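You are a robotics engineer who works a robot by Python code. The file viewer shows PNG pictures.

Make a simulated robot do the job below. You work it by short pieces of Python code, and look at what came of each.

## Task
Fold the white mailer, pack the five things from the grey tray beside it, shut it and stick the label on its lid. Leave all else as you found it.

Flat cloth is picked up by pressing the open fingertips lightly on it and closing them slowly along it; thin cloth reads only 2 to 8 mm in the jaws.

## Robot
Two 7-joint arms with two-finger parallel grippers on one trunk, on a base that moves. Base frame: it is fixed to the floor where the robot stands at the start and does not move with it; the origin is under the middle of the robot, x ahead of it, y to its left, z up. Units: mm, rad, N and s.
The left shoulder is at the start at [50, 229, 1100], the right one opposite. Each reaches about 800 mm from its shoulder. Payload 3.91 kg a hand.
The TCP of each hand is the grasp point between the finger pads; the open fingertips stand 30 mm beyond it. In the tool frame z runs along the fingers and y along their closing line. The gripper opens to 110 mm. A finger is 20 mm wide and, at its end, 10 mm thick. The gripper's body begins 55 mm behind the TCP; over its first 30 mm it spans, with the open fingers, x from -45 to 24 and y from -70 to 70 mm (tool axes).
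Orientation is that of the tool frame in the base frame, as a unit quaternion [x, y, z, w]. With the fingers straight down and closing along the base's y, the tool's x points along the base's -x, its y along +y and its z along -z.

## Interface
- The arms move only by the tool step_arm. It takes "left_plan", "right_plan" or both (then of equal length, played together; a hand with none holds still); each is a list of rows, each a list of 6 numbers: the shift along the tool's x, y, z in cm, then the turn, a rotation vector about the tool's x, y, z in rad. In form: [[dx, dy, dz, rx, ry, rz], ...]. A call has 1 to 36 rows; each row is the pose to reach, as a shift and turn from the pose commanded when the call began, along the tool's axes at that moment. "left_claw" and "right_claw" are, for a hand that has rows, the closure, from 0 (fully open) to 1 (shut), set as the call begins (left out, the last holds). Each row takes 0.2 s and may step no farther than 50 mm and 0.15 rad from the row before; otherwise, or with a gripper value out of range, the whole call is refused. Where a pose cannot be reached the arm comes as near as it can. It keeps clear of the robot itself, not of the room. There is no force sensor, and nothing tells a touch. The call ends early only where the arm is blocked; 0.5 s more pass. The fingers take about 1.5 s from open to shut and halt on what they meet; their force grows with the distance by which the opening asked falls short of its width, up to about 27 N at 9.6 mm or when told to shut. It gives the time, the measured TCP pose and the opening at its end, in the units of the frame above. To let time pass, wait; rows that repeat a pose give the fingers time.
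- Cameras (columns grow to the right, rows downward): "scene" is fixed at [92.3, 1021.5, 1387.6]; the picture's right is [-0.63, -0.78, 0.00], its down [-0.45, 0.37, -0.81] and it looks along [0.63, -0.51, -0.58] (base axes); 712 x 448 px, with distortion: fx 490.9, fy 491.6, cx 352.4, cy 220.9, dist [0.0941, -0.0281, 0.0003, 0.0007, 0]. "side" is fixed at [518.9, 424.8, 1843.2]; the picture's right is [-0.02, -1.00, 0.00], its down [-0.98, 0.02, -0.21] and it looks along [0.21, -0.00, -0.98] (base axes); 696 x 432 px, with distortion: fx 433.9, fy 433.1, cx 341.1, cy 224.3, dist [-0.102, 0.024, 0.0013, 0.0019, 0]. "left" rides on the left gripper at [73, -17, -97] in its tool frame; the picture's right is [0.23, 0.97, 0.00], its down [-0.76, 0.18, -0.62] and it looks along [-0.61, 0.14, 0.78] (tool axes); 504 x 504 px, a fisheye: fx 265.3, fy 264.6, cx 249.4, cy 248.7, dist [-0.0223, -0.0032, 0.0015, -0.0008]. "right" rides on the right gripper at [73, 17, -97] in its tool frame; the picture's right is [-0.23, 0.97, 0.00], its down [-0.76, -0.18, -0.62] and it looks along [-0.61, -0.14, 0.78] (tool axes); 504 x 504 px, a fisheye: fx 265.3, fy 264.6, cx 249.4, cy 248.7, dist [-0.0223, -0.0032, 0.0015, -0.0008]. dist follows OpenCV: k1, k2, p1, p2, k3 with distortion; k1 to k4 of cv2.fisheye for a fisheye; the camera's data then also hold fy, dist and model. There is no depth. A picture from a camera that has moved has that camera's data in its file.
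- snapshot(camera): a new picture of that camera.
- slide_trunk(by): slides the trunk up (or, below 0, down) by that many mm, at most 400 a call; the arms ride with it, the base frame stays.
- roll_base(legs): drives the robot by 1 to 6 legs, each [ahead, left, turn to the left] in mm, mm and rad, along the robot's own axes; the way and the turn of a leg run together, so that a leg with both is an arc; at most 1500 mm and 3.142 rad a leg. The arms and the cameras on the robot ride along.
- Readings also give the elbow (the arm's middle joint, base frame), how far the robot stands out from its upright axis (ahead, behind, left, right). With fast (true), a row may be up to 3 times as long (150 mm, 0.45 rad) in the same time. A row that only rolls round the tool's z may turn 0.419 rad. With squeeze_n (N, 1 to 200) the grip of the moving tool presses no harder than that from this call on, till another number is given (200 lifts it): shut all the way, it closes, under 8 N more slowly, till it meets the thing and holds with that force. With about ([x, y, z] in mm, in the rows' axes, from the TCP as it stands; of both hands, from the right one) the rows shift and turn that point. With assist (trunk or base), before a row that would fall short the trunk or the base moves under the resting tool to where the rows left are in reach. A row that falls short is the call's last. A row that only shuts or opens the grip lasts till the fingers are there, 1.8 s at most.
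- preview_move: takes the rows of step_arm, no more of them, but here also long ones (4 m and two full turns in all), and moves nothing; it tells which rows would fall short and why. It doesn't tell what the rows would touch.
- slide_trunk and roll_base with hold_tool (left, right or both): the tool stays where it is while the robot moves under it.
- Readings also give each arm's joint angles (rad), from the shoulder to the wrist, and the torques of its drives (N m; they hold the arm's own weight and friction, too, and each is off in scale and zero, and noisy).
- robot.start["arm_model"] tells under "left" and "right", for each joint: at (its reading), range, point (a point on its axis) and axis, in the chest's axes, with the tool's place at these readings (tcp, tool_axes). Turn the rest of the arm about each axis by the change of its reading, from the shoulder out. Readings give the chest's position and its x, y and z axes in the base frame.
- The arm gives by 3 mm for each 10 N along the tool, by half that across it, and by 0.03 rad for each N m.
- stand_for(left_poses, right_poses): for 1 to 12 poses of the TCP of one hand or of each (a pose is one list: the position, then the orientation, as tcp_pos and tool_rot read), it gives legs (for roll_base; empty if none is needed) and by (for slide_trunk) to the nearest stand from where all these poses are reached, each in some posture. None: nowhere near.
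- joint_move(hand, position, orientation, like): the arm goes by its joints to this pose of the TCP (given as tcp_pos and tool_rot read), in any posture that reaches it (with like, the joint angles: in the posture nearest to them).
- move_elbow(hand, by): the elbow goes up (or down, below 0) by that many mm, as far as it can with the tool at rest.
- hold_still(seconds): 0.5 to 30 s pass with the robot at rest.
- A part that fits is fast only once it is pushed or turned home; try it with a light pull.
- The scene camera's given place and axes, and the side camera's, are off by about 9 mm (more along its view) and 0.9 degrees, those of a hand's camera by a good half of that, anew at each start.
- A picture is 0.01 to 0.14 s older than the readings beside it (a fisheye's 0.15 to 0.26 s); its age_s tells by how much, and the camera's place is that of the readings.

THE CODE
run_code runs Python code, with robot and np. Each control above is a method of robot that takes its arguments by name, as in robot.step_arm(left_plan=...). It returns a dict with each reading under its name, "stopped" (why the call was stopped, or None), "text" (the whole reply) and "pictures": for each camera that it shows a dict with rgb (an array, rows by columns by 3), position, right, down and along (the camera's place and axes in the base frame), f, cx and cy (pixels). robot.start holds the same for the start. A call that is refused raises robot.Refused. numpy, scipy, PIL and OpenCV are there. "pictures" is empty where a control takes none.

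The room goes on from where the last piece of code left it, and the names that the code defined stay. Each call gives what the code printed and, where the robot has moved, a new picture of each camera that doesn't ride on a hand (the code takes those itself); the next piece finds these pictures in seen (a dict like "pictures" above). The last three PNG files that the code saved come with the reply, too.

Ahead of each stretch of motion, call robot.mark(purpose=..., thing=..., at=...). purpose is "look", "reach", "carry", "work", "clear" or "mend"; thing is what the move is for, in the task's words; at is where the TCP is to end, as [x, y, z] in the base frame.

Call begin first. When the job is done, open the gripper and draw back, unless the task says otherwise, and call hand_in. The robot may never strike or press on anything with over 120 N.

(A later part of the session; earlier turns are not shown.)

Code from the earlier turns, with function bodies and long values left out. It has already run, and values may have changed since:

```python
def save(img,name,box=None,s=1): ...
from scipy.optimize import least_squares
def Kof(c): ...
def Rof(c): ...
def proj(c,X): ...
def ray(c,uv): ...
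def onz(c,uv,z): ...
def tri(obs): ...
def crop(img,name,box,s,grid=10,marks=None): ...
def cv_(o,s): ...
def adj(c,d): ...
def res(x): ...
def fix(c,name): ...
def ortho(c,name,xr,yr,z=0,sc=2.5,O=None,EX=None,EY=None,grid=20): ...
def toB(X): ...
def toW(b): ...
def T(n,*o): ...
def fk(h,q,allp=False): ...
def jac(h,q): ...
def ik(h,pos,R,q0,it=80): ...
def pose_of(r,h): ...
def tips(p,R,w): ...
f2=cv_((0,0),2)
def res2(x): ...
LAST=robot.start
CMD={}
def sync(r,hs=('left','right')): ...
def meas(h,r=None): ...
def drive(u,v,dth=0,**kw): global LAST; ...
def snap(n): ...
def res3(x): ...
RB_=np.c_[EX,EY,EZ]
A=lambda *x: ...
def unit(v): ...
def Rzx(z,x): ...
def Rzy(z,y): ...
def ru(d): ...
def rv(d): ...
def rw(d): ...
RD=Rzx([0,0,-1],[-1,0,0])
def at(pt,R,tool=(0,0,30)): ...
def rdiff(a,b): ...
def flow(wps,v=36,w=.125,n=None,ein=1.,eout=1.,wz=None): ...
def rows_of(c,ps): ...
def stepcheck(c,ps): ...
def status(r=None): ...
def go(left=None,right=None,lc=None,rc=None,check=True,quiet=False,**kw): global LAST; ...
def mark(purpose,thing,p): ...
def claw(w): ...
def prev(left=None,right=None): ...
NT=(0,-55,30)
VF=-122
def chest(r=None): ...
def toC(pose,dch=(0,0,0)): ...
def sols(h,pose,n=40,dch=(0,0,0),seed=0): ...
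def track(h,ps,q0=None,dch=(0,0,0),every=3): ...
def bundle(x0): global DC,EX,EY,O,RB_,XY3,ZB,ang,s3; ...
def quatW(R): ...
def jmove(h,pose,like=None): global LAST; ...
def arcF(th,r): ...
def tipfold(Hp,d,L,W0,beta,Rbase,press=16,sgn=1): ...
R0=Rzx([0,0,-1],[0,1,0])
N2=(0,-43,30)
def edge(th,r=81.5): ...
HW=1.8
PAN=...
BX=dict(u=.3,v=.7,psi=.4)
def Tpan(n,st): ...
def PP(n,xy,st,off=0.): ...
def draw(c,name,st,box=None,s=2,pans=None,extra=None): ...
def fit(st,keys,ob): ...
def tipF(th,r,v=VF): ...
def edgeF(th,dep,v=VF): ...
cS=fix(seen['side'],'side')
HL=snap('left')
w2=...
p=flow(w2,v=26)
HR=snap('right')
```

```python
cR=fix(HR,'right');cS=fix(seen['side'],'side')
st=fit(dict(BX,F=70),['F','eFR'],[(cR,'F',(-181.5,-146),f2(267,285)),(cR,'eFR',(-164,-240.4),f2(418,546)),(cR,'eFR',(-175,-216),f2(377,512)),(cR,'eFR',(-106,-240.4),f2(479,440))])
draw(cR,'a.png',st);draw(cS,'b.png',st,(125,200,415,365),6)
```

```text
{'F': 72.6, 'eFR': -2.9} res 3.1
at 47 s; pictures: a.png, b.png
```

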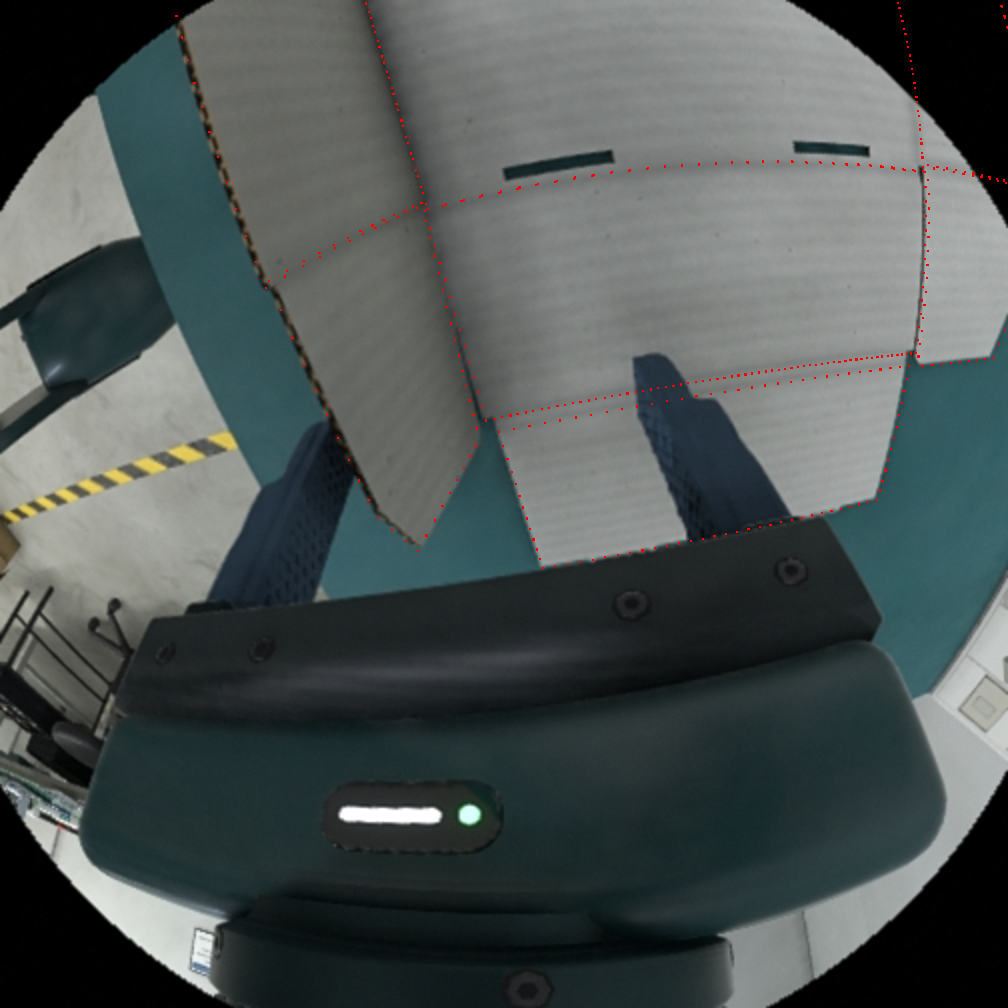

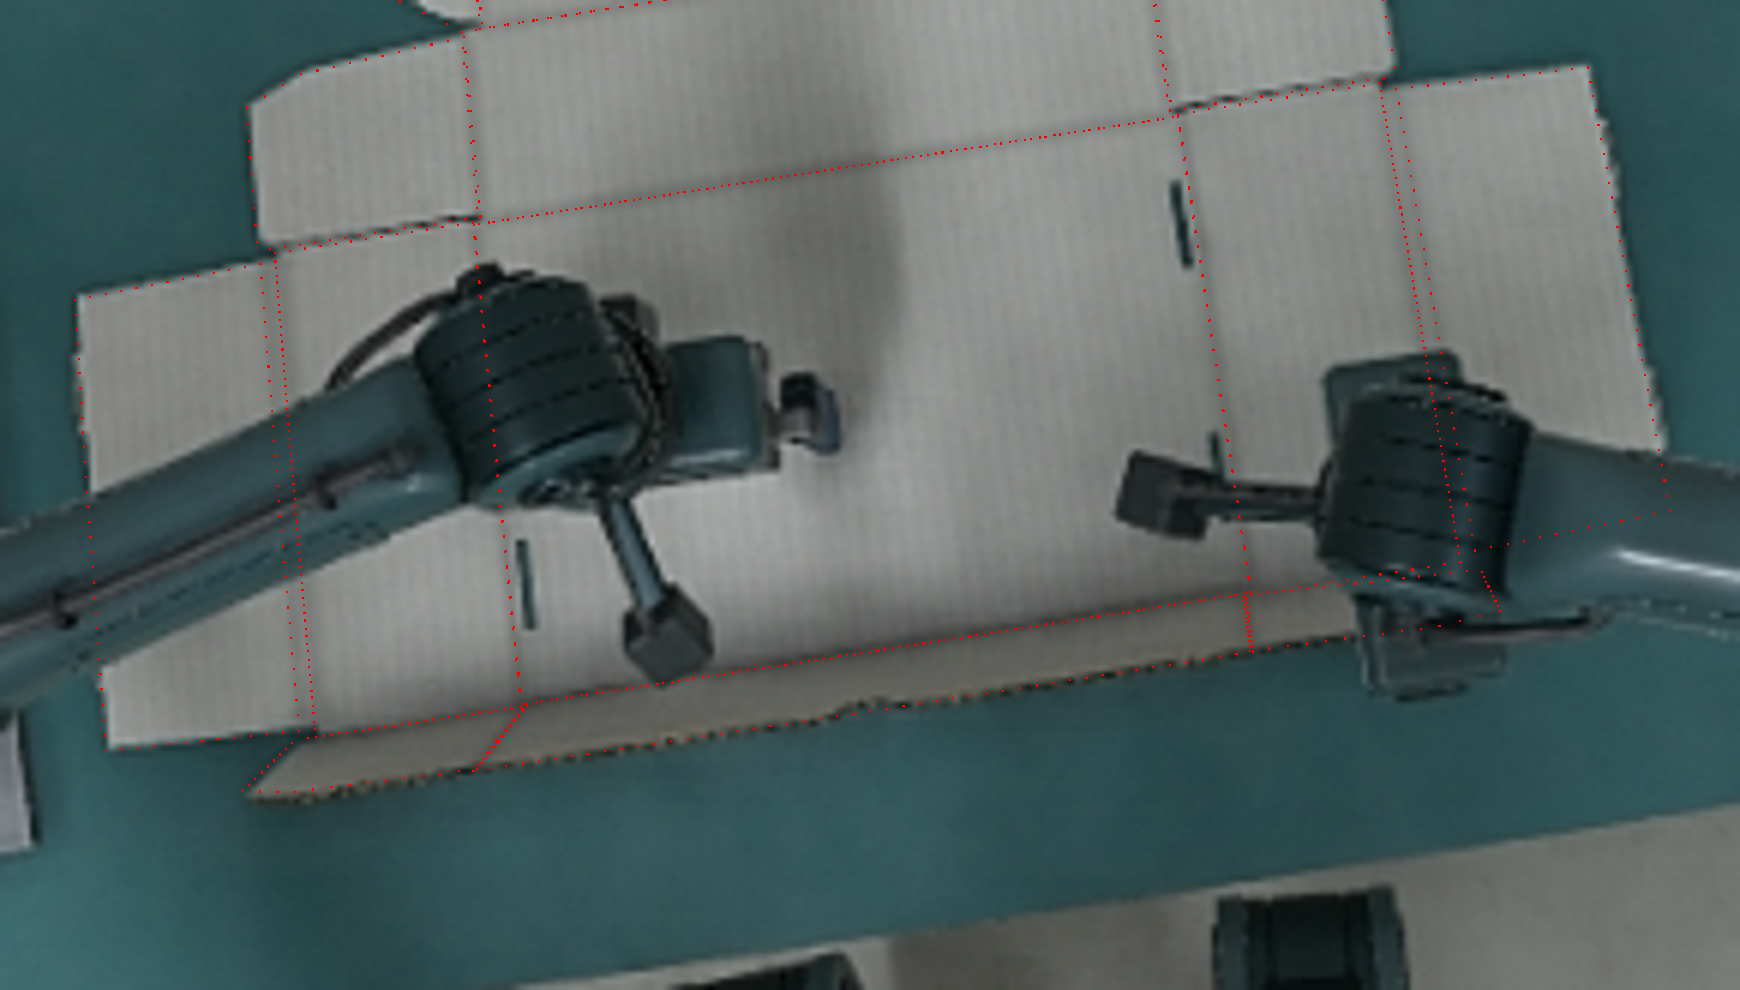

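```python
from matplotlib.path import Path as MPath
```

```text
Traceback (most recent call last):
  File "code36", line 2, in <module>
    from matplotlib.path import Path as MPath
ModuleNotFoundError: No module named 'matplotlib'
at 47 s; pictures: none, as the robot has not moved
```

```python
def boxpts(lo,hi,d=6):
    g=[np.linspace(a_,b_,max(2,int((b_-a_)/d)+1)) for a_,b_ in zip(lo,hi)]
    X=np.stack(np.meshgrid(*g,indexing='ij'),-1).reshape(-1,3)
    return X[(np.isclose(X,lo)|np.isclose(X,hi)).any(1)]
def handpts(h,W):
    o={}
    for n,g in(('f+',1),('f-',-1)):
        X=np.r_[boxpts((-10,W/2,5),(10,W/2+10,31),4),boxpts((-10,W/2,-55),(10,W/2+15,5),4)];X[:,1]*=g;o[n]=X
    o['body']=np.r_[boxpts((-24,-70,-100),(24,70,-55)),boxpts((-45,-30,-110),(0,30,-60))]
    a_=np.linspace(0,2*np.pi,40);o['wrist']=np.array([[48*np.cos(t),48*np.sin(t),z] for t in a_ for z in range(-235,-99,9)])
    cy=19 if h=='right' else -19
    o['cam']=boxpts((60,cy-19,-127),(100,cy+19,-87))
    return o
def pdist(X,n,st):
    T_=Tpan(n,st);Y=(X-T_[:3,3])@T_[:3,:3];P=np.array(PAN[n][2],float)
    d=np.full(len(Y),1e9);sg=[]
    for a_,b_ in zip(P,np.roll(P,-1,0)):
        e=b_-a_;t=np.clip((Y[:,:2]-a_)@e/(e@e),0,1);d=np.minimum(d,np.linalg.norm(Y[:,:2]-a_-t[:,None]*e,axis=1))
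        sg.append(e[0]*(Y[:,1]-a_[1])-e[1]*(Y[:,0]-a_[0]))
    sg=np.array(sg);ins=(sg>=0).all(0)|(sg<=0).all(0);d[ins]=0
    return np.hypot(d,Y[:,2]).min()-1.2
def clear(h,pose,W,st,thr=10,pans=None):
    out=[]
    for part,X in handpts(h,W).items():
        Xw=pose[0]+X@pose[1].T
        if Xw[:,2].min()<thr: out.append(f'{part}:table {Xw[:,2].min():.0f}')
        for n in pans or PAN:
            d=pdist(Xw,n,st)
            if d<thr: out.append(f'{part}:{n} {d:.0f}')
    return ', '.join(out)
def hh(pl,Wl,pr,Wr):
    from scipy.spatial import cKDTree
    X=np.concatenate(list(handpts('left',Wl).values()))@pl[1].T+pl[0];Y=np.concatenate(list(handpts('right',Wr).values()))@pr[1].T+pr[0]
    return cKDTree(X).query(Y)[0].min()
def stick(pt,n,R,W,g):
    """pose whose finger g (+1/-1) touches point pt, from the side n (outward normal), with its tip"""
    nt=R.T@n;c_=A(0,g*(W/2+5),30);sup=abs(nt[0])*10+abs(nt[1])*5
    nh=unit(R@A(nt[0],nt[1],0));return at(np.array(pt)+nh*sup/max(np.hypot(nt[0],nt[1]),.3),R,c_)
ST=dict(BX,F=73)
w2=[CMD['right']];sts=[]
for e_,F_,yw in[(8,76,3),(35,78,15),(65,77,28),(95,74,40),(125,71,50),(152,69,55)]:
    s_=dict(ST,F=F_,eFR=e_);T_=Tpan('eFR',s_);pt=PP('eFR',(-(99+(38 if e_<20 else 24)),-213),s_,-1.2);n=-T_[:3,2]
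    ps=stick(pt,n,rw(yw)@R0,60,-1);w2.append(ps);print(e_,pt.round(),ps[0].round(),clear('right',ps,60,s_),round(hh(CMD['left'],110,ps,60)))
pe=flow(w2,v=24);prev(None,pe)
```

```text
8 [ -98. -212.   41.] [ -69. -212.   71.] f-:eFR -1 119
35 [ -65. -201.   33.] [ -38. -197.   63.] f-:eFR -1 98
65 [ -43. -174.   39.] [ -17. -167.   69.] f-:eFR -1 72
95 [ -39. -140.   44.] [ -11. -128.   74.] f-:eFR -0 48
125 [ -52. -107.   43.] [-24. -89.  73.] f-:eFR -0 25
152 [-76. -85.  36.] [-47. -62.  66.] f-:eFR -0 1
right 11 rows; step [23.104  0.12 ] | every row is in reach
at 47 s; pictures: scene, side
```

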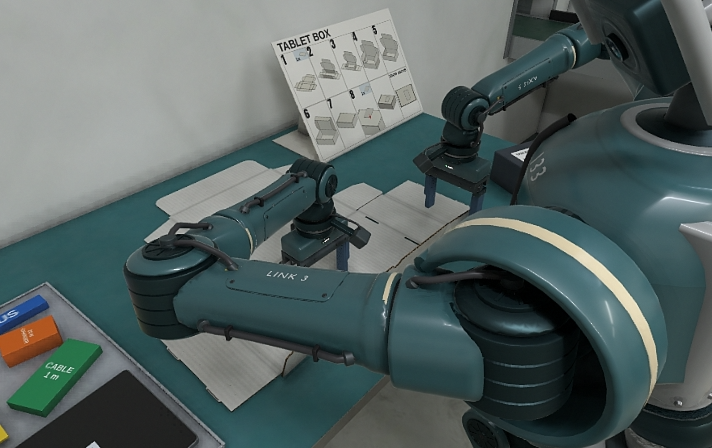

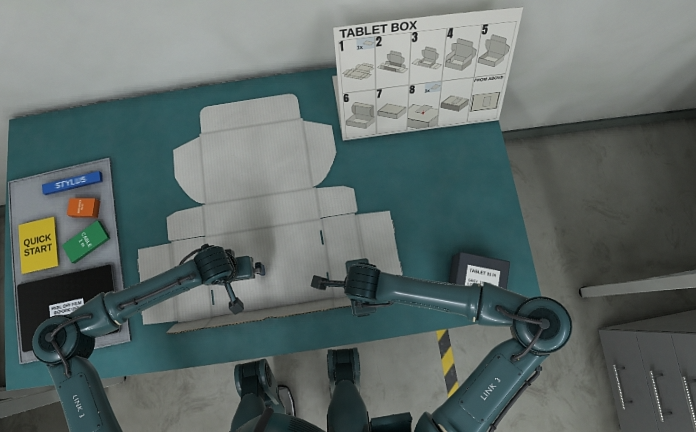

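```python
w2=[CMD['right']]
for e_,F_,yw,ln in[(8,76,0,0),(35,78,3,2),(65,77,6,6),(95,74,9,11),(125,71,12,16),(152,69,14,20)]:
    s_=dict(ST,F=F_,eFR=e_);T_=Tpan('eFR',s_);pt=PP('eFR',(-(99+(38 if e_<20 else 24)),-213),s_,-1.2);n=-T_[:3,2]
    ps=stick(pt,n,ru(ln)@rw(yw)@R0,86,-1);w2.append(ps);print(e_,pt.round(),ps[0].round(),clear('right',ps,86,s_),round(hh(CMD['left'],110,ps,86)))
pe=flow(w2,v=24);prev(None,pe)
```

```text
8 [ -98. -212.   41.] [ -57. -213.   71.] f-:eFR -1 122
35 [ -65. -201.   33.] [ -25. -205.   63.] f-:eFR -1 115
65 [ -43. -174.   39.] [  -0. -183.   68.] f-:eFR -0 102
95 [ -39. -140.   44.] [   9. -148.   72.] f-:eFR -0 85
125 [ -52. -107.   43.] [   1. -114.   72.] f-:eFR -0 67
152 [-76. -85.  36.] [-20. -88.  67.] f-:eFR -0 45
right 10 rows; step [23.673  0.069] | every row is in reach
at 47 s; pictures: scene, side
```

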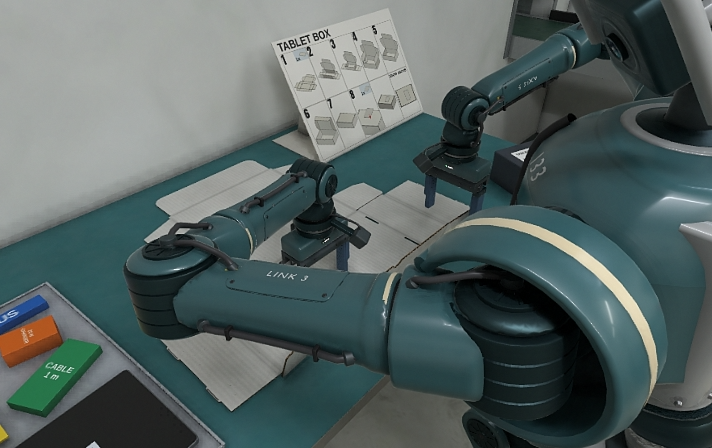

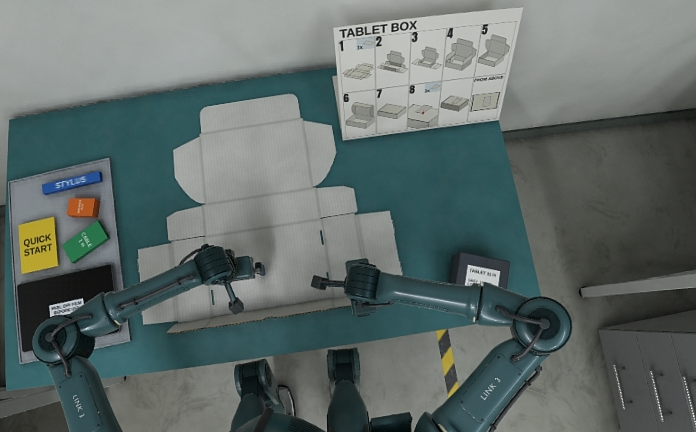

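```python
hov=at([139,-241.5,28],ru(1.2)@RD,NT)
w3=[pe[-1],(w2[-2][0]+[6,0,6],w2[-2][1]),at([-12,-140,85],ru(8)@rw(35)@R0,N2),at([60,-205,95],ru(3)@rw(65)@R0,N2),at([130,-240,50],hov[1],NT),hov]
pr_=flow(w3,v=34)
if prev(None,pe+pr_):
    mark('work','white mailer front right ear',pe[-1][0]);go(right=pe,check=False,quiet=True)
    mark('reach','white mailer back right ear',hov[0]);go(right=pr_,rc=0,check=False)
    HR=snap('right');cR=fix(HR,'right');draw(cR,'a.png',dict(ST,eFR=76));ortho(cR,'b.png',(60,230),(-290,-90),z=2.5,sc=6,grid=10)
    cS=fix(snap('side'),'side');draw(cS,'c.png',dict(ST,eFR=76),(125,200,415,365),6)
```

```text
right 25 rows; step [32.096  0.12 ] | every row is in reach
left tcp [-9.4 74.  34.8] err [ 0.6 -1.   6.8] rot err [-0.    -0.004  0.002] w 110.0 q [ 1.42  0.47 -1.69  1.71  1.41 -1.4   1.26] elb [-119.  349.  278.]
right tcp [ 137.3 -187.4   58.8] err [-1.7 -0.2 -0.3] rot err [ 0.003 -0.002  0.   ] w 109.3 q [ 1.56  0.43 -1.83  1.07 -1.43  1.32 -2.53] elb [-114. -344.  315.]
t 53.0 stopped None chest [-452.   -1.  321.]
at 53 s; pictures: scene, side, a.png, b.png, c.png
```

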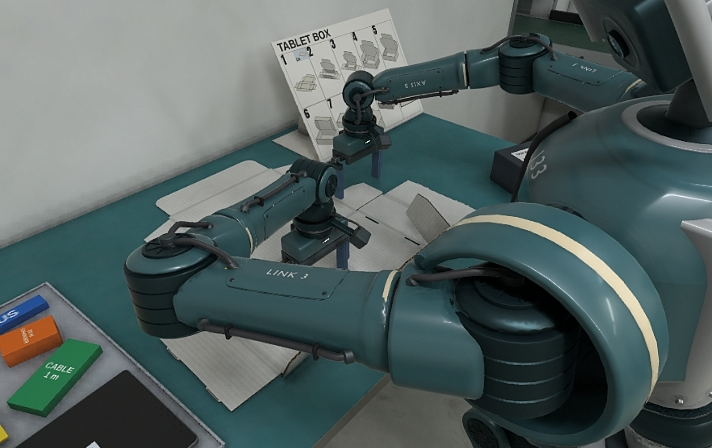

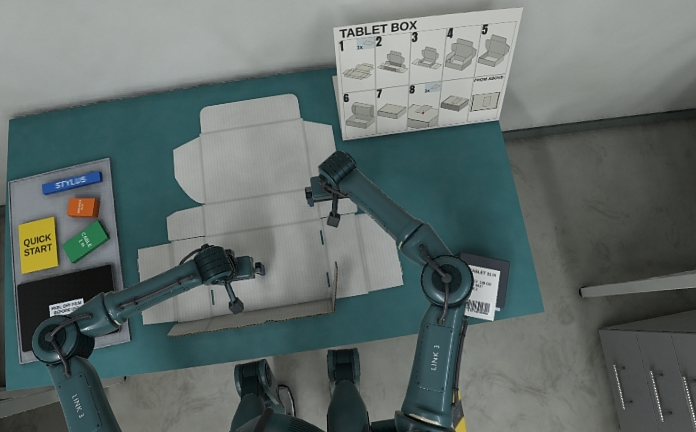

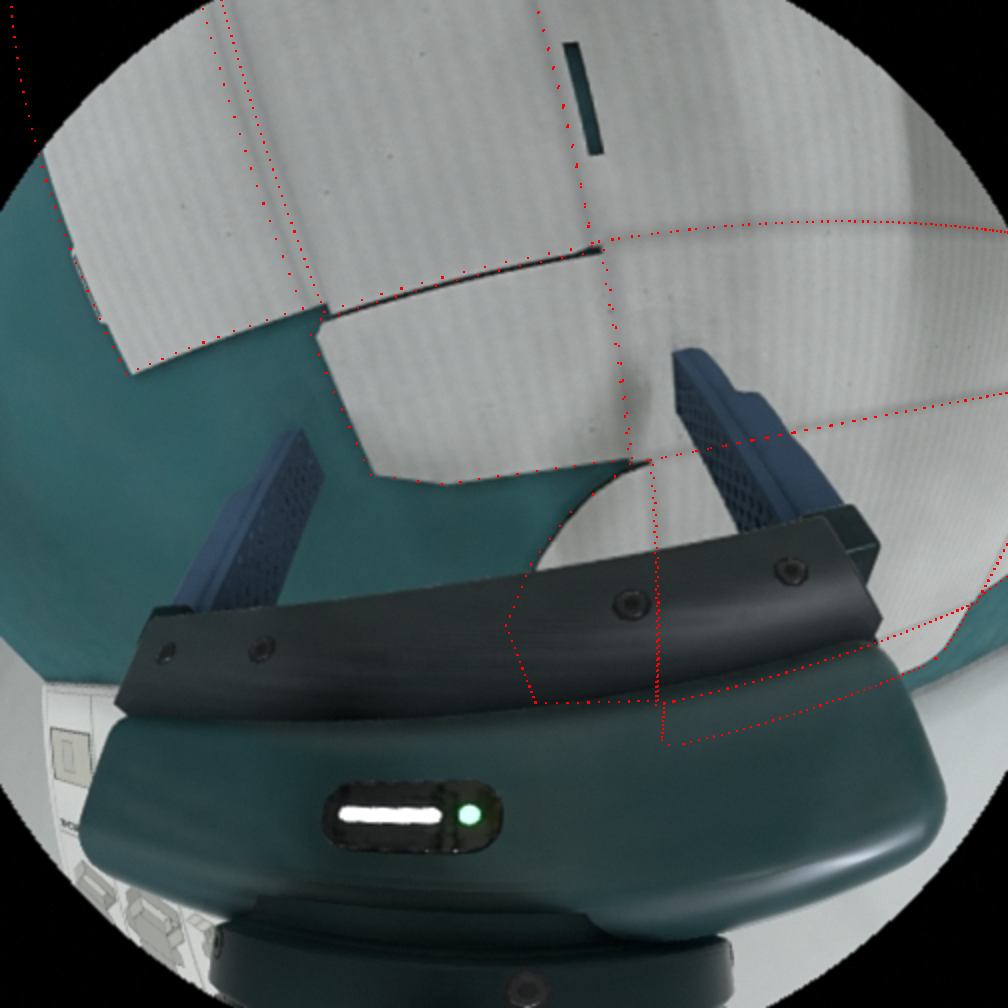

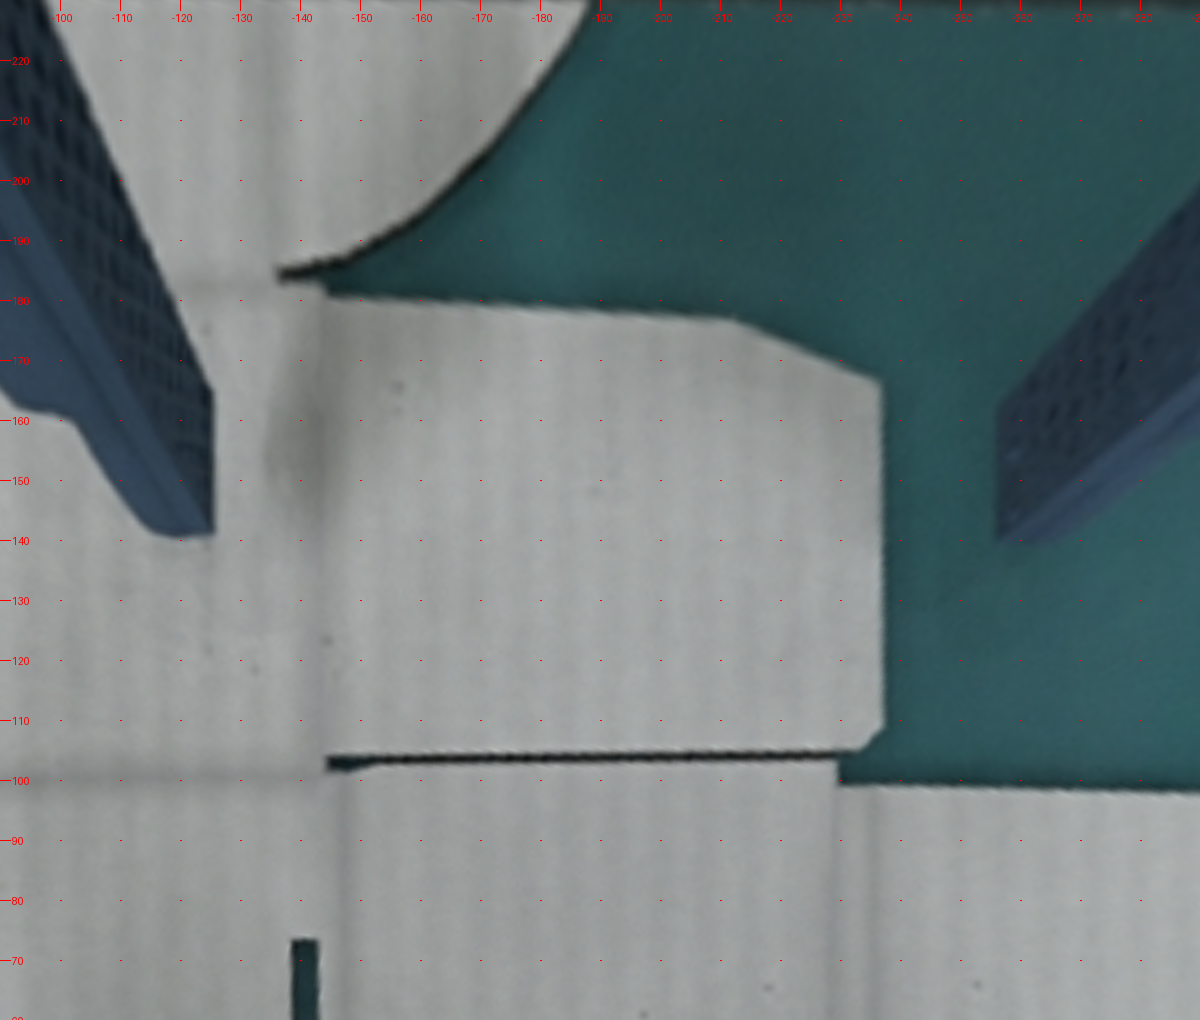

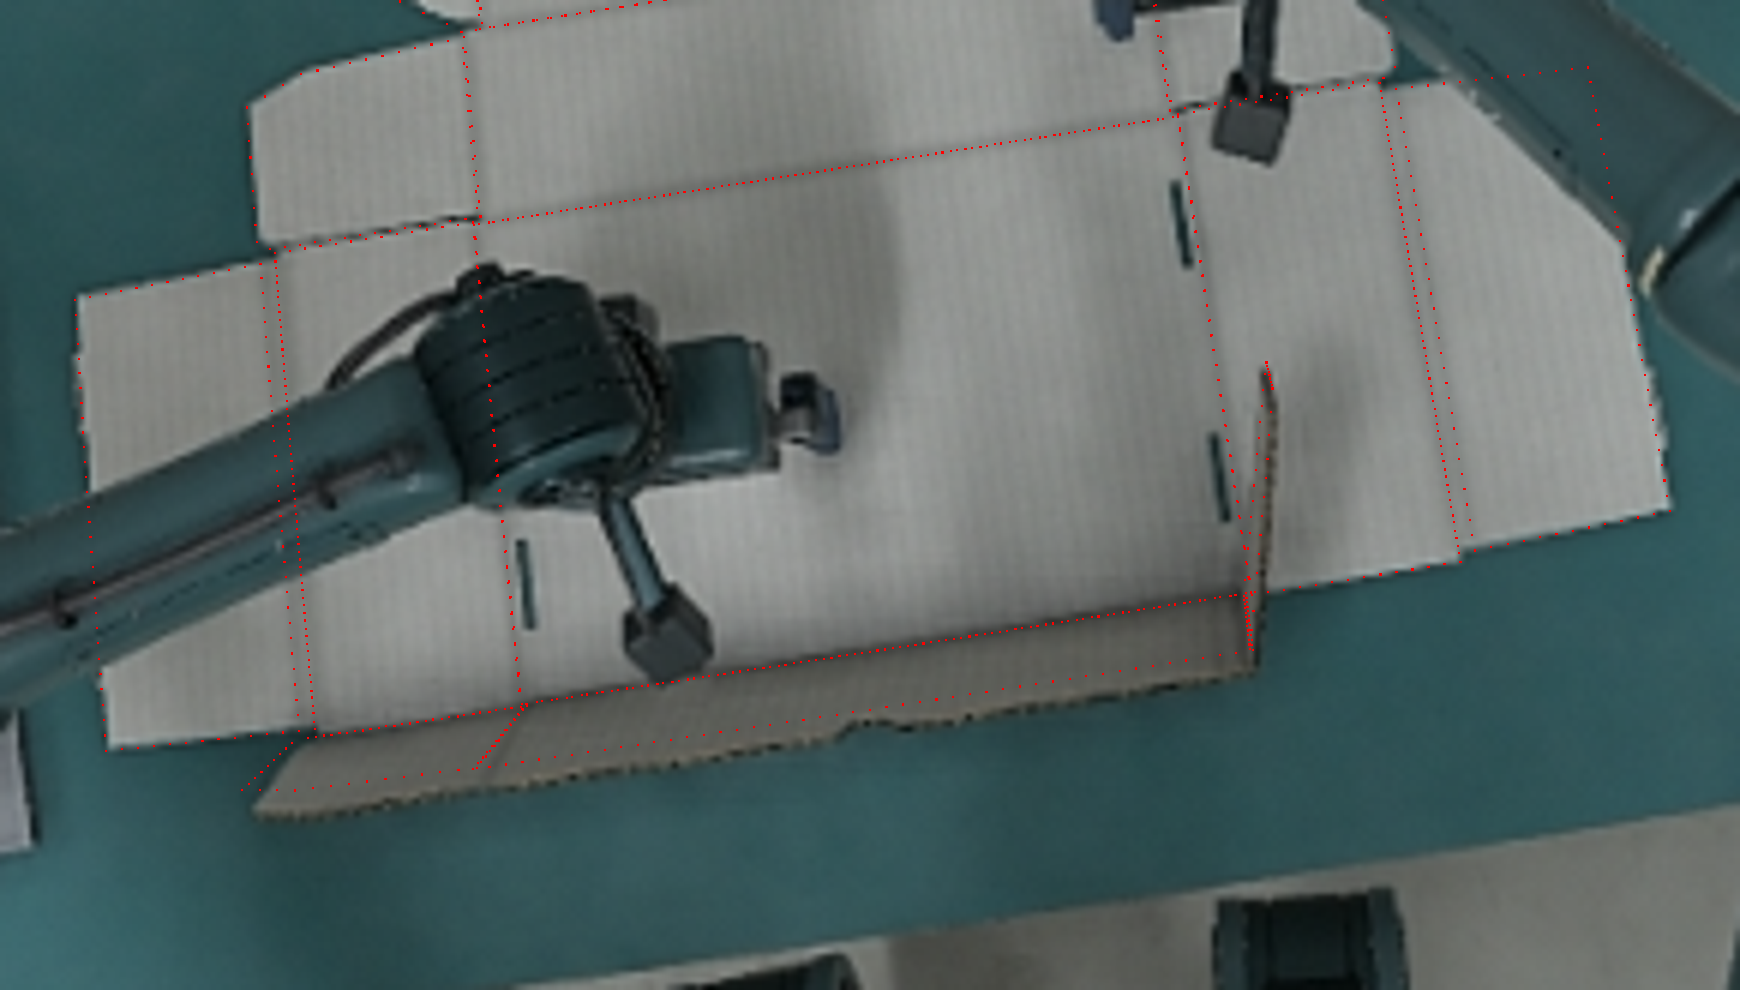

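```python
ST=dict(BX,F=65,eFR=77)
He=A(140,-142,0);Le=95.4
land=tipfold(He+[0,-1.6,0],[0,1,0],Le,109.5,-1.4,RD,press=15)[0];print((land[0]+land[1]@NT).round(1))
pA=[(land[0]+[0,-1,17],land[1]),(land[0]+[0,-.2,7],land[1]),land]
out=[tipfold(He,[0,1,0],Le,107.5,b_,RD,press=15) for b_ in(-1.4,-1,2,7,13,20,27,34,40,44)]
pB=[o[0] for o in out];print(out[-1][1:],(pB[-1][0]+pB[-1][1]@A(0,-51,30)).round(1))
def arcE(th,r,u=140): t=np.radians(th);return [u,He[1]-r*np.cos(t),HW+1+r*np.sin(t)]
wC=[pB[-1],at(arcE(42,103),ru(-27)@RD,NT),at(arcE(22,105),ru(-2)@RD,NT),at(arcE(7,102),ru(17)@RD,NT),at([140,He[1]-95,7],ru(25)@RD,NT)]
pC=flow(wC,v=25,w=.13,ein=.5)
for ps in pB[::3]+pC[::2]: print(ps[0].round(),clear('right',ps,105,ST,pans=['eFR','F']),round(hh(CMD['left'],110,ps,105)))
prev(None,pA+pB+pC)
```

```text
[ 140.  -240.1   -1.7]
(np.float64(99.03019704337959), np.float64(53.70593684025542)) [ 140.  -200.5   77.7]
[ 140. -184.   28.] f+:table -3, f-:table -3 153
[ 140. -180.   37.] f+:table -3 134
[ 140. -162.   55.] f+:table -2 81
[ 140. -143.   63.] f+:table -3 41
[ 140. -147.   68.] f+:table 5 52
[ 140. -158.   73.]  90
[ 140. -173.   72.]  127
[ 140. -187.   69.]  161
[ 140. -199.   61.]  180
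[ 140. -200.   57.] f-:table 3 180
right 24 rows; step [14.211  0.119] | every row is in reach
at 53 s; pictures: scene, side
```

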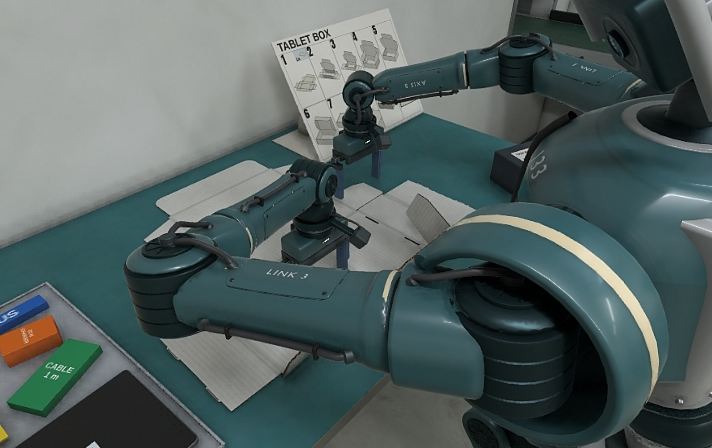

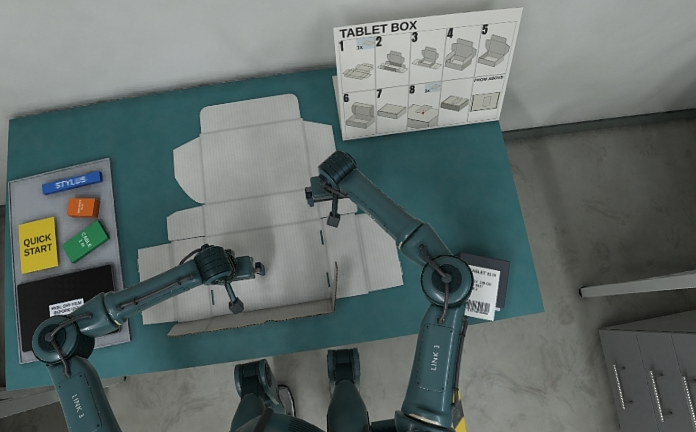

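```python
land=tipfold(He+[0,-.7,0],[0,1,0],Le,109.5,-1.4,RD,press=15)[0]
pA=[(land[0]+[0,-1.2,17],land[1]),(land[0]+[0,-.2,7],land[1]),land]
mark('reach','white mailer back right ear',land[0]);go(right=pA,check=False)
mark('work','white mailer back right ear',pB[-1][0]);go(right=pB,rc=claw(92),squeeze_n=11,check=False)
H1=snap('right');save(H1['rgb'],'b.png',None,1.5)
mark('reach','white mailer back right ear',pC[-1][0]);go(right=pC,rc=0,check=False)
HR=snap('right');cR=fix(HR,'right');draw(cR,'a.png',dict(ST,eBR=22))
```

```text
left tcp [-9.5 74.  34.8] err [ 0.5 -1.   6.8] rot err [-0.    -0.006  0.002] w 110.0 q [ 1.42  0.47 -1.69  1.7   1.4  -1.4   1.26] elb [-118.  351.  280.]
right tcp [ 140.3 -184.6   33.6] err [ 0.3 -0.6  5.6] rot err [ 0.015 -0.001  0.004] w 109.0 q [ 1.53  0.39 -1.87  1.01 -1.42  1.28 -2.55] elb [-108. -332.  306.]
t 54.0 stopped None chest [-452.   -2.  325.]
left tcp [-9.5 74.  34.8] err [ 0.5 -1.   6.8] rot err [-0.    -0.006  0.002] w 110.0 q [ 1.42  0.47 -1.69  1.7   1.4  -1.4   1.26] elb [-118.  351.  280.]
right tcp [ 141.6 -143.    64.7] err [1.6 0.2 1.5] rot err [-0.006  0.001 -0.003] w 94.2 q [ 1.5  -0.18 -2.18  0.51 -1.68  1.72 -2.46] elb [-102. -161.  290.]
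t 61.9 stopped None chest [-452.   -2.  325.]
left tcp [-9.4 74.  34.8] err [ 0.6 -1.   6.8] rot err [-0.    -0.004  0.002] w 110.0 q [ 1.42  0.47 -1.69  1.7   1.4  -1.4   1.26] elb [-118.  351.  280.]
right tcp [ 141.3 -200.    57.1] err [ 1.3 -0.2 -0.3] rot err [ 0.002 -0.001 -0.003] w 110.1 q [ 1.43  0.58 -1.63  1.   -1.18  1.23 -2.82] elb [-137. -384.  284.]
t 64.6 stopped None chest [-452.   -1.  323.]
at 65 s; pictures: scene, side, b.png, a.png
```

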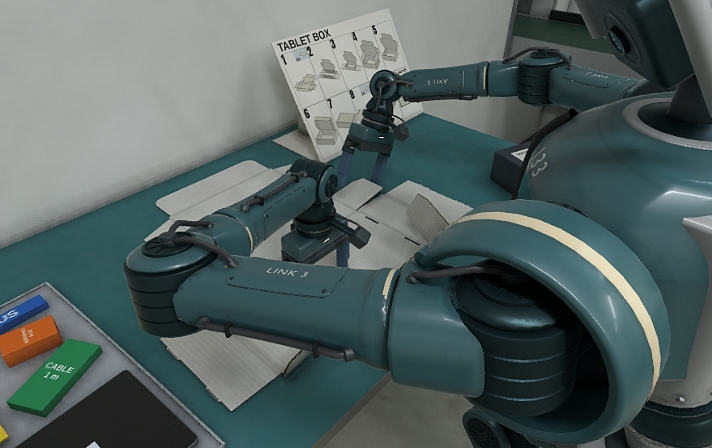

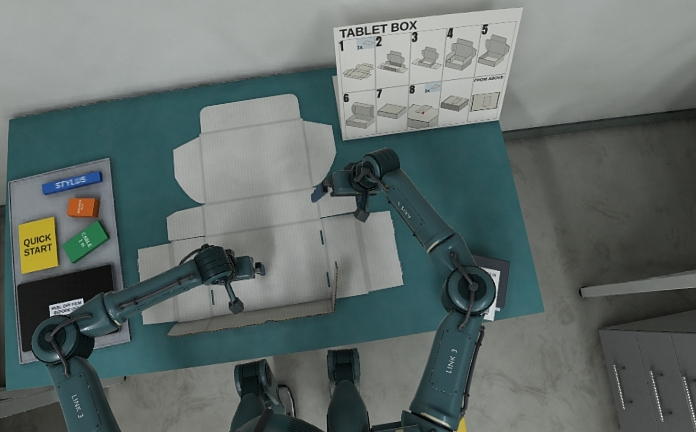

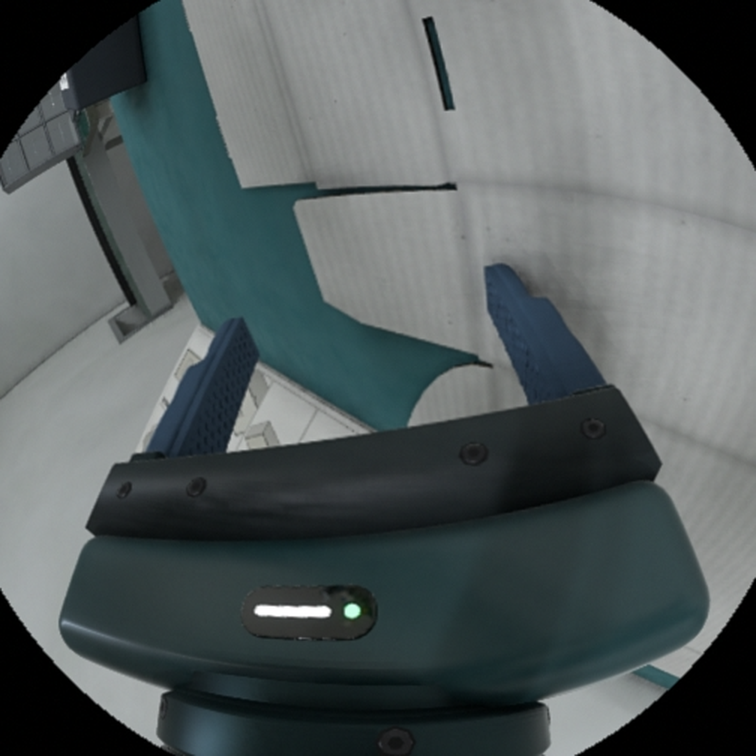

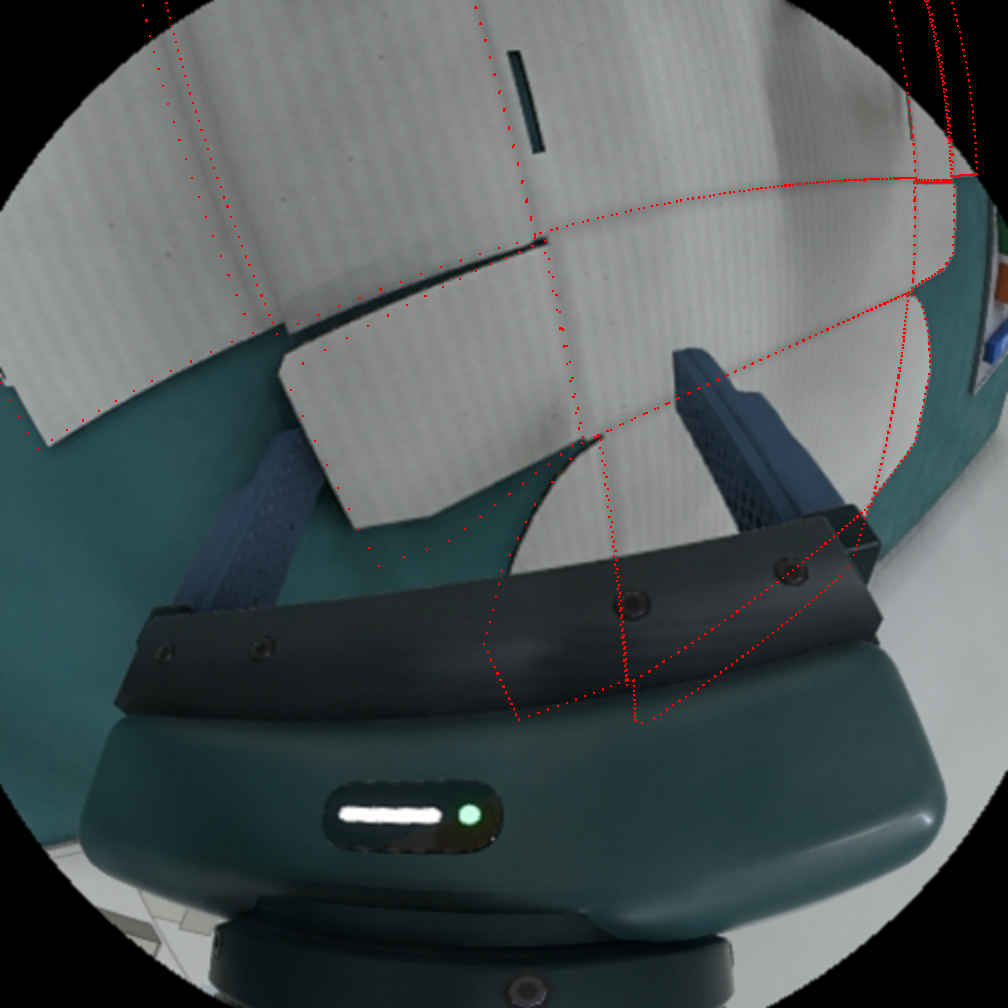

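```python
st=fit(dict(ST,eBR=8,v=2.5),['eBR','v'],[(cR,'eBR',(164.3,-240.4),f2(356,529)),(cR,'eBR',(106,-240.4),f2(279,372)),(cR,'eBR',(175,-216),f2(430,517)),(cR,'eBR',(180,-145),f2(584,437)),(cR,'oR',(100,-233),f2(287,333)),(cR,'iR',(93.3,-320),f2(50,446))])
print(PP('eBR',(140,-240.4),st));p,R=meas('right');print(p+R@NT,p+R@A(0,-55,20))
draw(cR,'a.png',st,(100,150,260,290),8,extra=[p+R@A(10,-55,30),p+R@A(10,-55,20),p+R@A(-10,-55,30)])
```

```text
{'eBR': 8.9, 'v': 3.7} res 3.1
[ 141.967 -234.568   16.559]
[ 141.278 -237.053    6.608] [ 141.26  -241.298   15.663]
at 65 s; pictures: a.png
```

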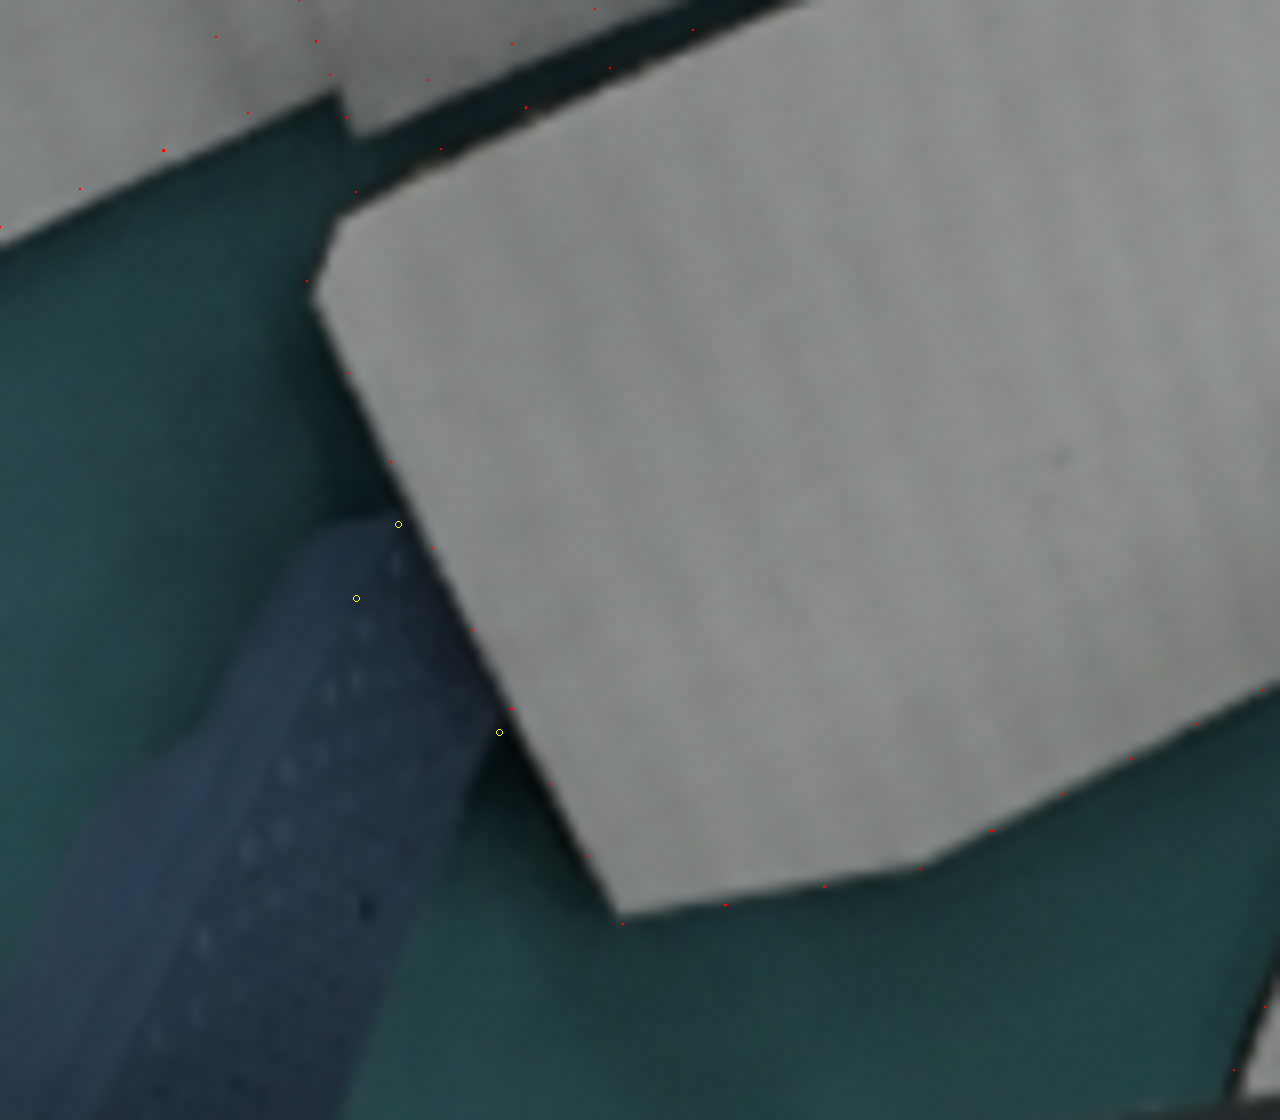

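```python
from scipy.ndimage import map_coordinates,gaussian_filter
def edgefit(st,keys,items,rng=(4,2.5,1.5),verbose=True):
    """items: (cam, panel, a, b): outline edge from a to b; fits to strongest brightness/colour edge nearby"""
    G={id(c):gaussian_filter(c['rgb'][...,0].astype(float),.6) for c,*_ in items}
    for R_ in rng:
        ob=[]
        for c,n,a_,b_ in items:
            a_,b_=np.array(a_,float),np.array(b_,float)
            for t in np.linspace(.1,.9,7):
                xy=a_+(b_-a_)*t;p0,p1=proj(c,toW([PP(n,xy,st,.8),PP(n,xy+unit(b_-a_),st,.8)]))
                if not(3<p0[0]<c['rgb'].shape[1]-4 and 3<p0[1]<c['rgb'].shape[0]-4):continue
                d=unit(p1-p0);nn=A(-d[1],d[0]);k=R_*(2 if c['model']=='fisheye' else 1);ss=np.arange(-k-.5,k+.6,.1)
                val=np.mean([map_coordinates(G[id(c)],(p0+o*d+ss[:,None]*nn).T[::-1],order=1) for o in(-1,0,1)],0)
                g=np.abs(val[10:]-val[:-10]);i=g.argmax()
                if g[i]>12: ob.append((c,n,xy,p0+nn*ss[i+5],nn))
        def f(x):
            s_=dict(st,**dict(zip(keys,x)));return [(proj(c,toW(PP(n,xy,s_,.8)))[0]-q)@nn*(.5 if c['model']=='fisheye' else 1) for c,n,xy,q,nn in ob]
        r=least_squares(f,[st.get(k,0) for k in keys],loss='soft_l1',f_scale=.3);st=dict(st,**{k:round(float(x),2) for k,x in zip(keys,r.x)})
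    if verbose: print({k:st[k] for k in keys},'n',len(ob),'med',np.median(np.abs(r.fun)).round(2))
    return st
cS=fix(snap('side'),'side')
its=[(cS,'tuck',(455,-110),(455,110)),(cS,'dL',(264,211.3),(344,211.3)),(cS,'dR',(264,-211.3),(344,-211.3)),(cS,'iL',(0,320),(30,320)),(cS,'iL',(-96.5,240),(-93.3,320)),(cS,'iL',(96.5,240),(93.3,320)),(cS,'iR',(-96.5,-240),(-93.3,-320)),(cS,'iR',(-30,-320),(30,-320)),(cS,'eBL',(106,240.4),(164,240.4))]
ST=edgefit(dict(ST,eBR=9),['u','v','psi'],its)
s_=edgefit(ST,['u','v','eBR'],[(cR,'iR',(96.5,-240),(93.3,-320)),(cR,'eBR',(106,-240.4),(125,-240.4)),(cR,'eBR',(175,-216),(180,-150)),(cR,'dR',(200,-171),(225,-192)),(cR,'iR',(75,-320),(93,-320))])
draw(cS,'a.png',ST,(125,85,415,365),4.5)
```

```text
{'u': 0.94, 'v': -0.45, 'psi': 0.39} n 61 med 0.19
{'u': 1.41, 'v': 3.97, 'eBR': 5.85} n 35 med 0.28
at 65 s; pictures: a.png
```

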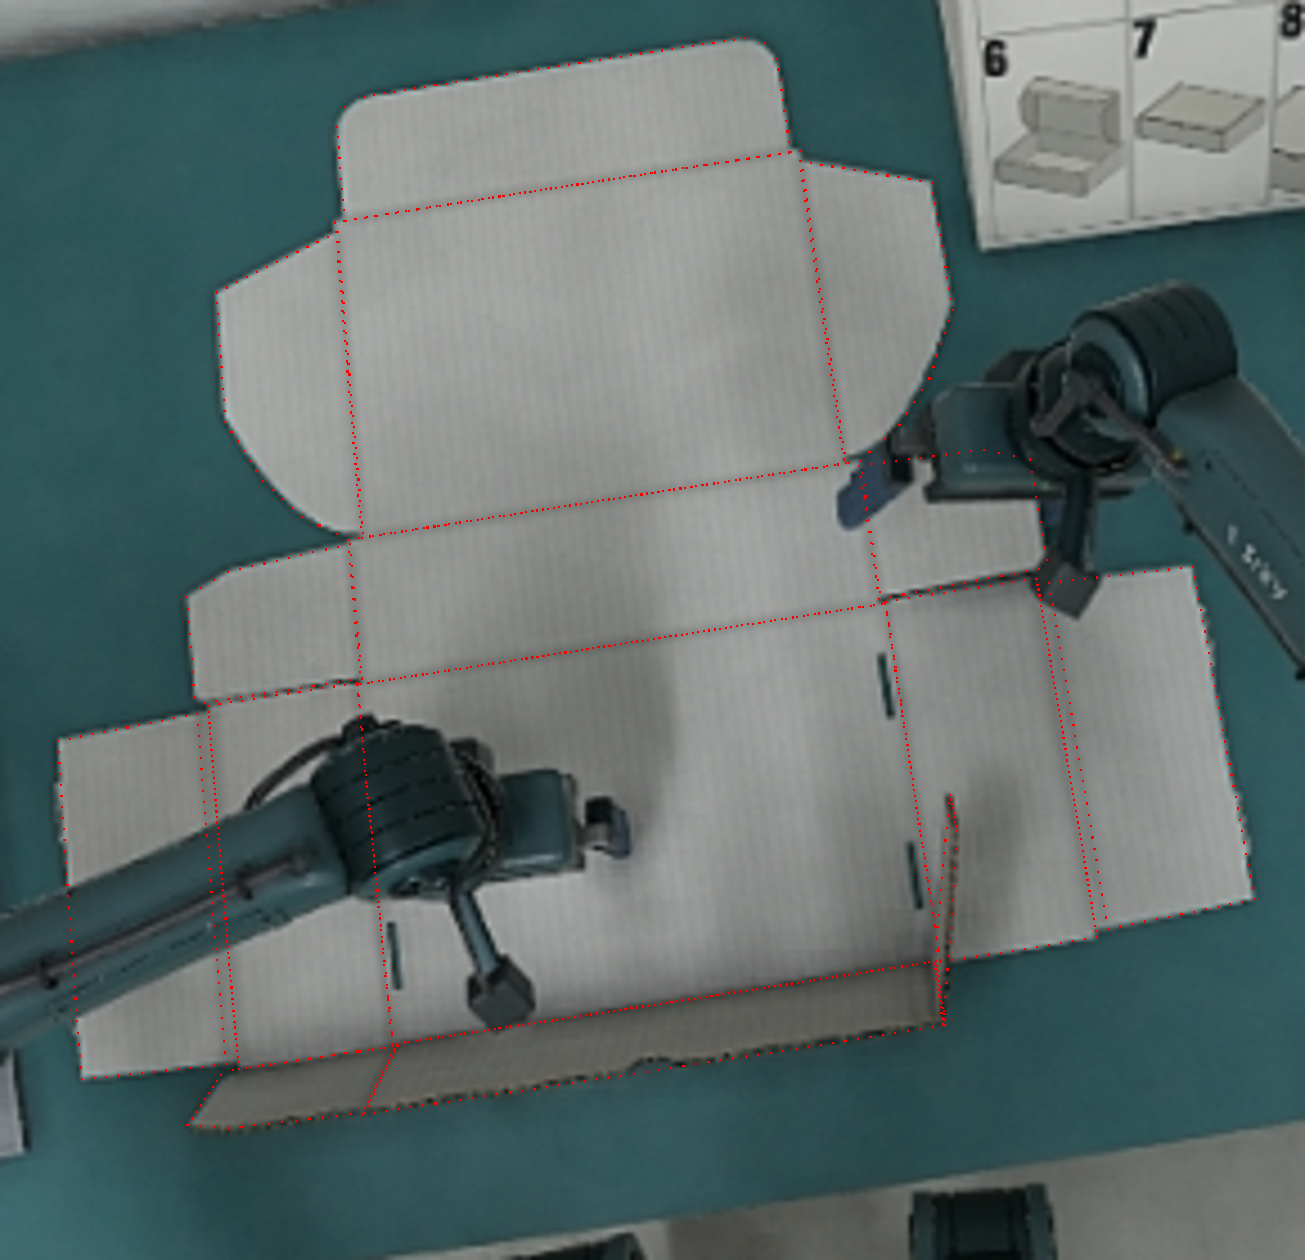

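```python
def pnp(c,st,keys,ob,sig=(3,3,3,.004,.004,.004)):
    def f(x):
        s_=dict(st,**dict(zip(keys,x[6:])));C=adj(c,x[:6])
        return np.r_[np.concatenate([proj(C,toW(PP(n,xy,s_,.8)))[0]-uv for n,xy,uv in ob])/.5,x[:6]/sig]
    r=least_squares(f,np.r_[np.zeros(6),[st.get(k,0) for k in keys]],x_scale=np.r_[1,1,1,.001,.001,.001,np.ones(len(keys))])
    C=adj(c,r.x[:6]);s_=dict(st,**dict(zip(keys,r.x[6:].round(1))));print('cam shift',RB_.T@(C['position']-c['position']),r.x[3:6],r.x[6:],'res',(r.fun[:-6]*.5).round(1));return C,s_
C_,s_=pnp(cR,ST,['eBR'],[('base',(35.2,-142),f2(514,51)),('base',(71.3,-142),f2(539,153)),('base',(101,-146.5),f2(547,240)),('oR',(100,-232),f2(287,333)),('iR',(93.5,-320),f2(50,446)),('B',(180,-145),f2(584,437)),('lid',(183,-137),f2(602,436)),('base',(101,146.5),f2(915,178)),
('eBR',(164.3,-240.4),f2(356,529)),('eBR',(106,-240.4),f2(279,372)),('eBR',(175,-215),f2(430,517))])
# fingertip through the same camera
Rt=RB_@meas('right')[1];pt_=pose_of(LAST,'right')[0]
camT=A(73.5,17.6,-97.5);tcp_true=toB(C_['position']+(HR['position']-cR['position'])-Rt@camT)
print('tcp by picture',tcp_true,'cmd',CMD['right'][0],'N',tcp_true+meas('right')[1]@NT,'edge',PP('eBR',(140,-240.4),s_,-1))
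```

```text
cam shift [-1.502 -3.136  2.52 ] [-0.006 -0.002 -0.001] [8.642] res [-0.7  1.  -0.3  0.1 -0.8  0.1  1.5 -0.7 -1.2  0.5  1.2 -1.   0.9 -1.2  0.2  1.8 -0.4  0.7 -0.9  0.6  0.4 -0.8]
tcp by picture [ 140.255 -202.999   59.24 ] cmd [ 140.    -199.832   57.433] N [ 140.189 -240.064    8.73 ] edge [ 142.567 -238.968   15.077]
at 65 s; pictures: none, as the robot has not moved
```

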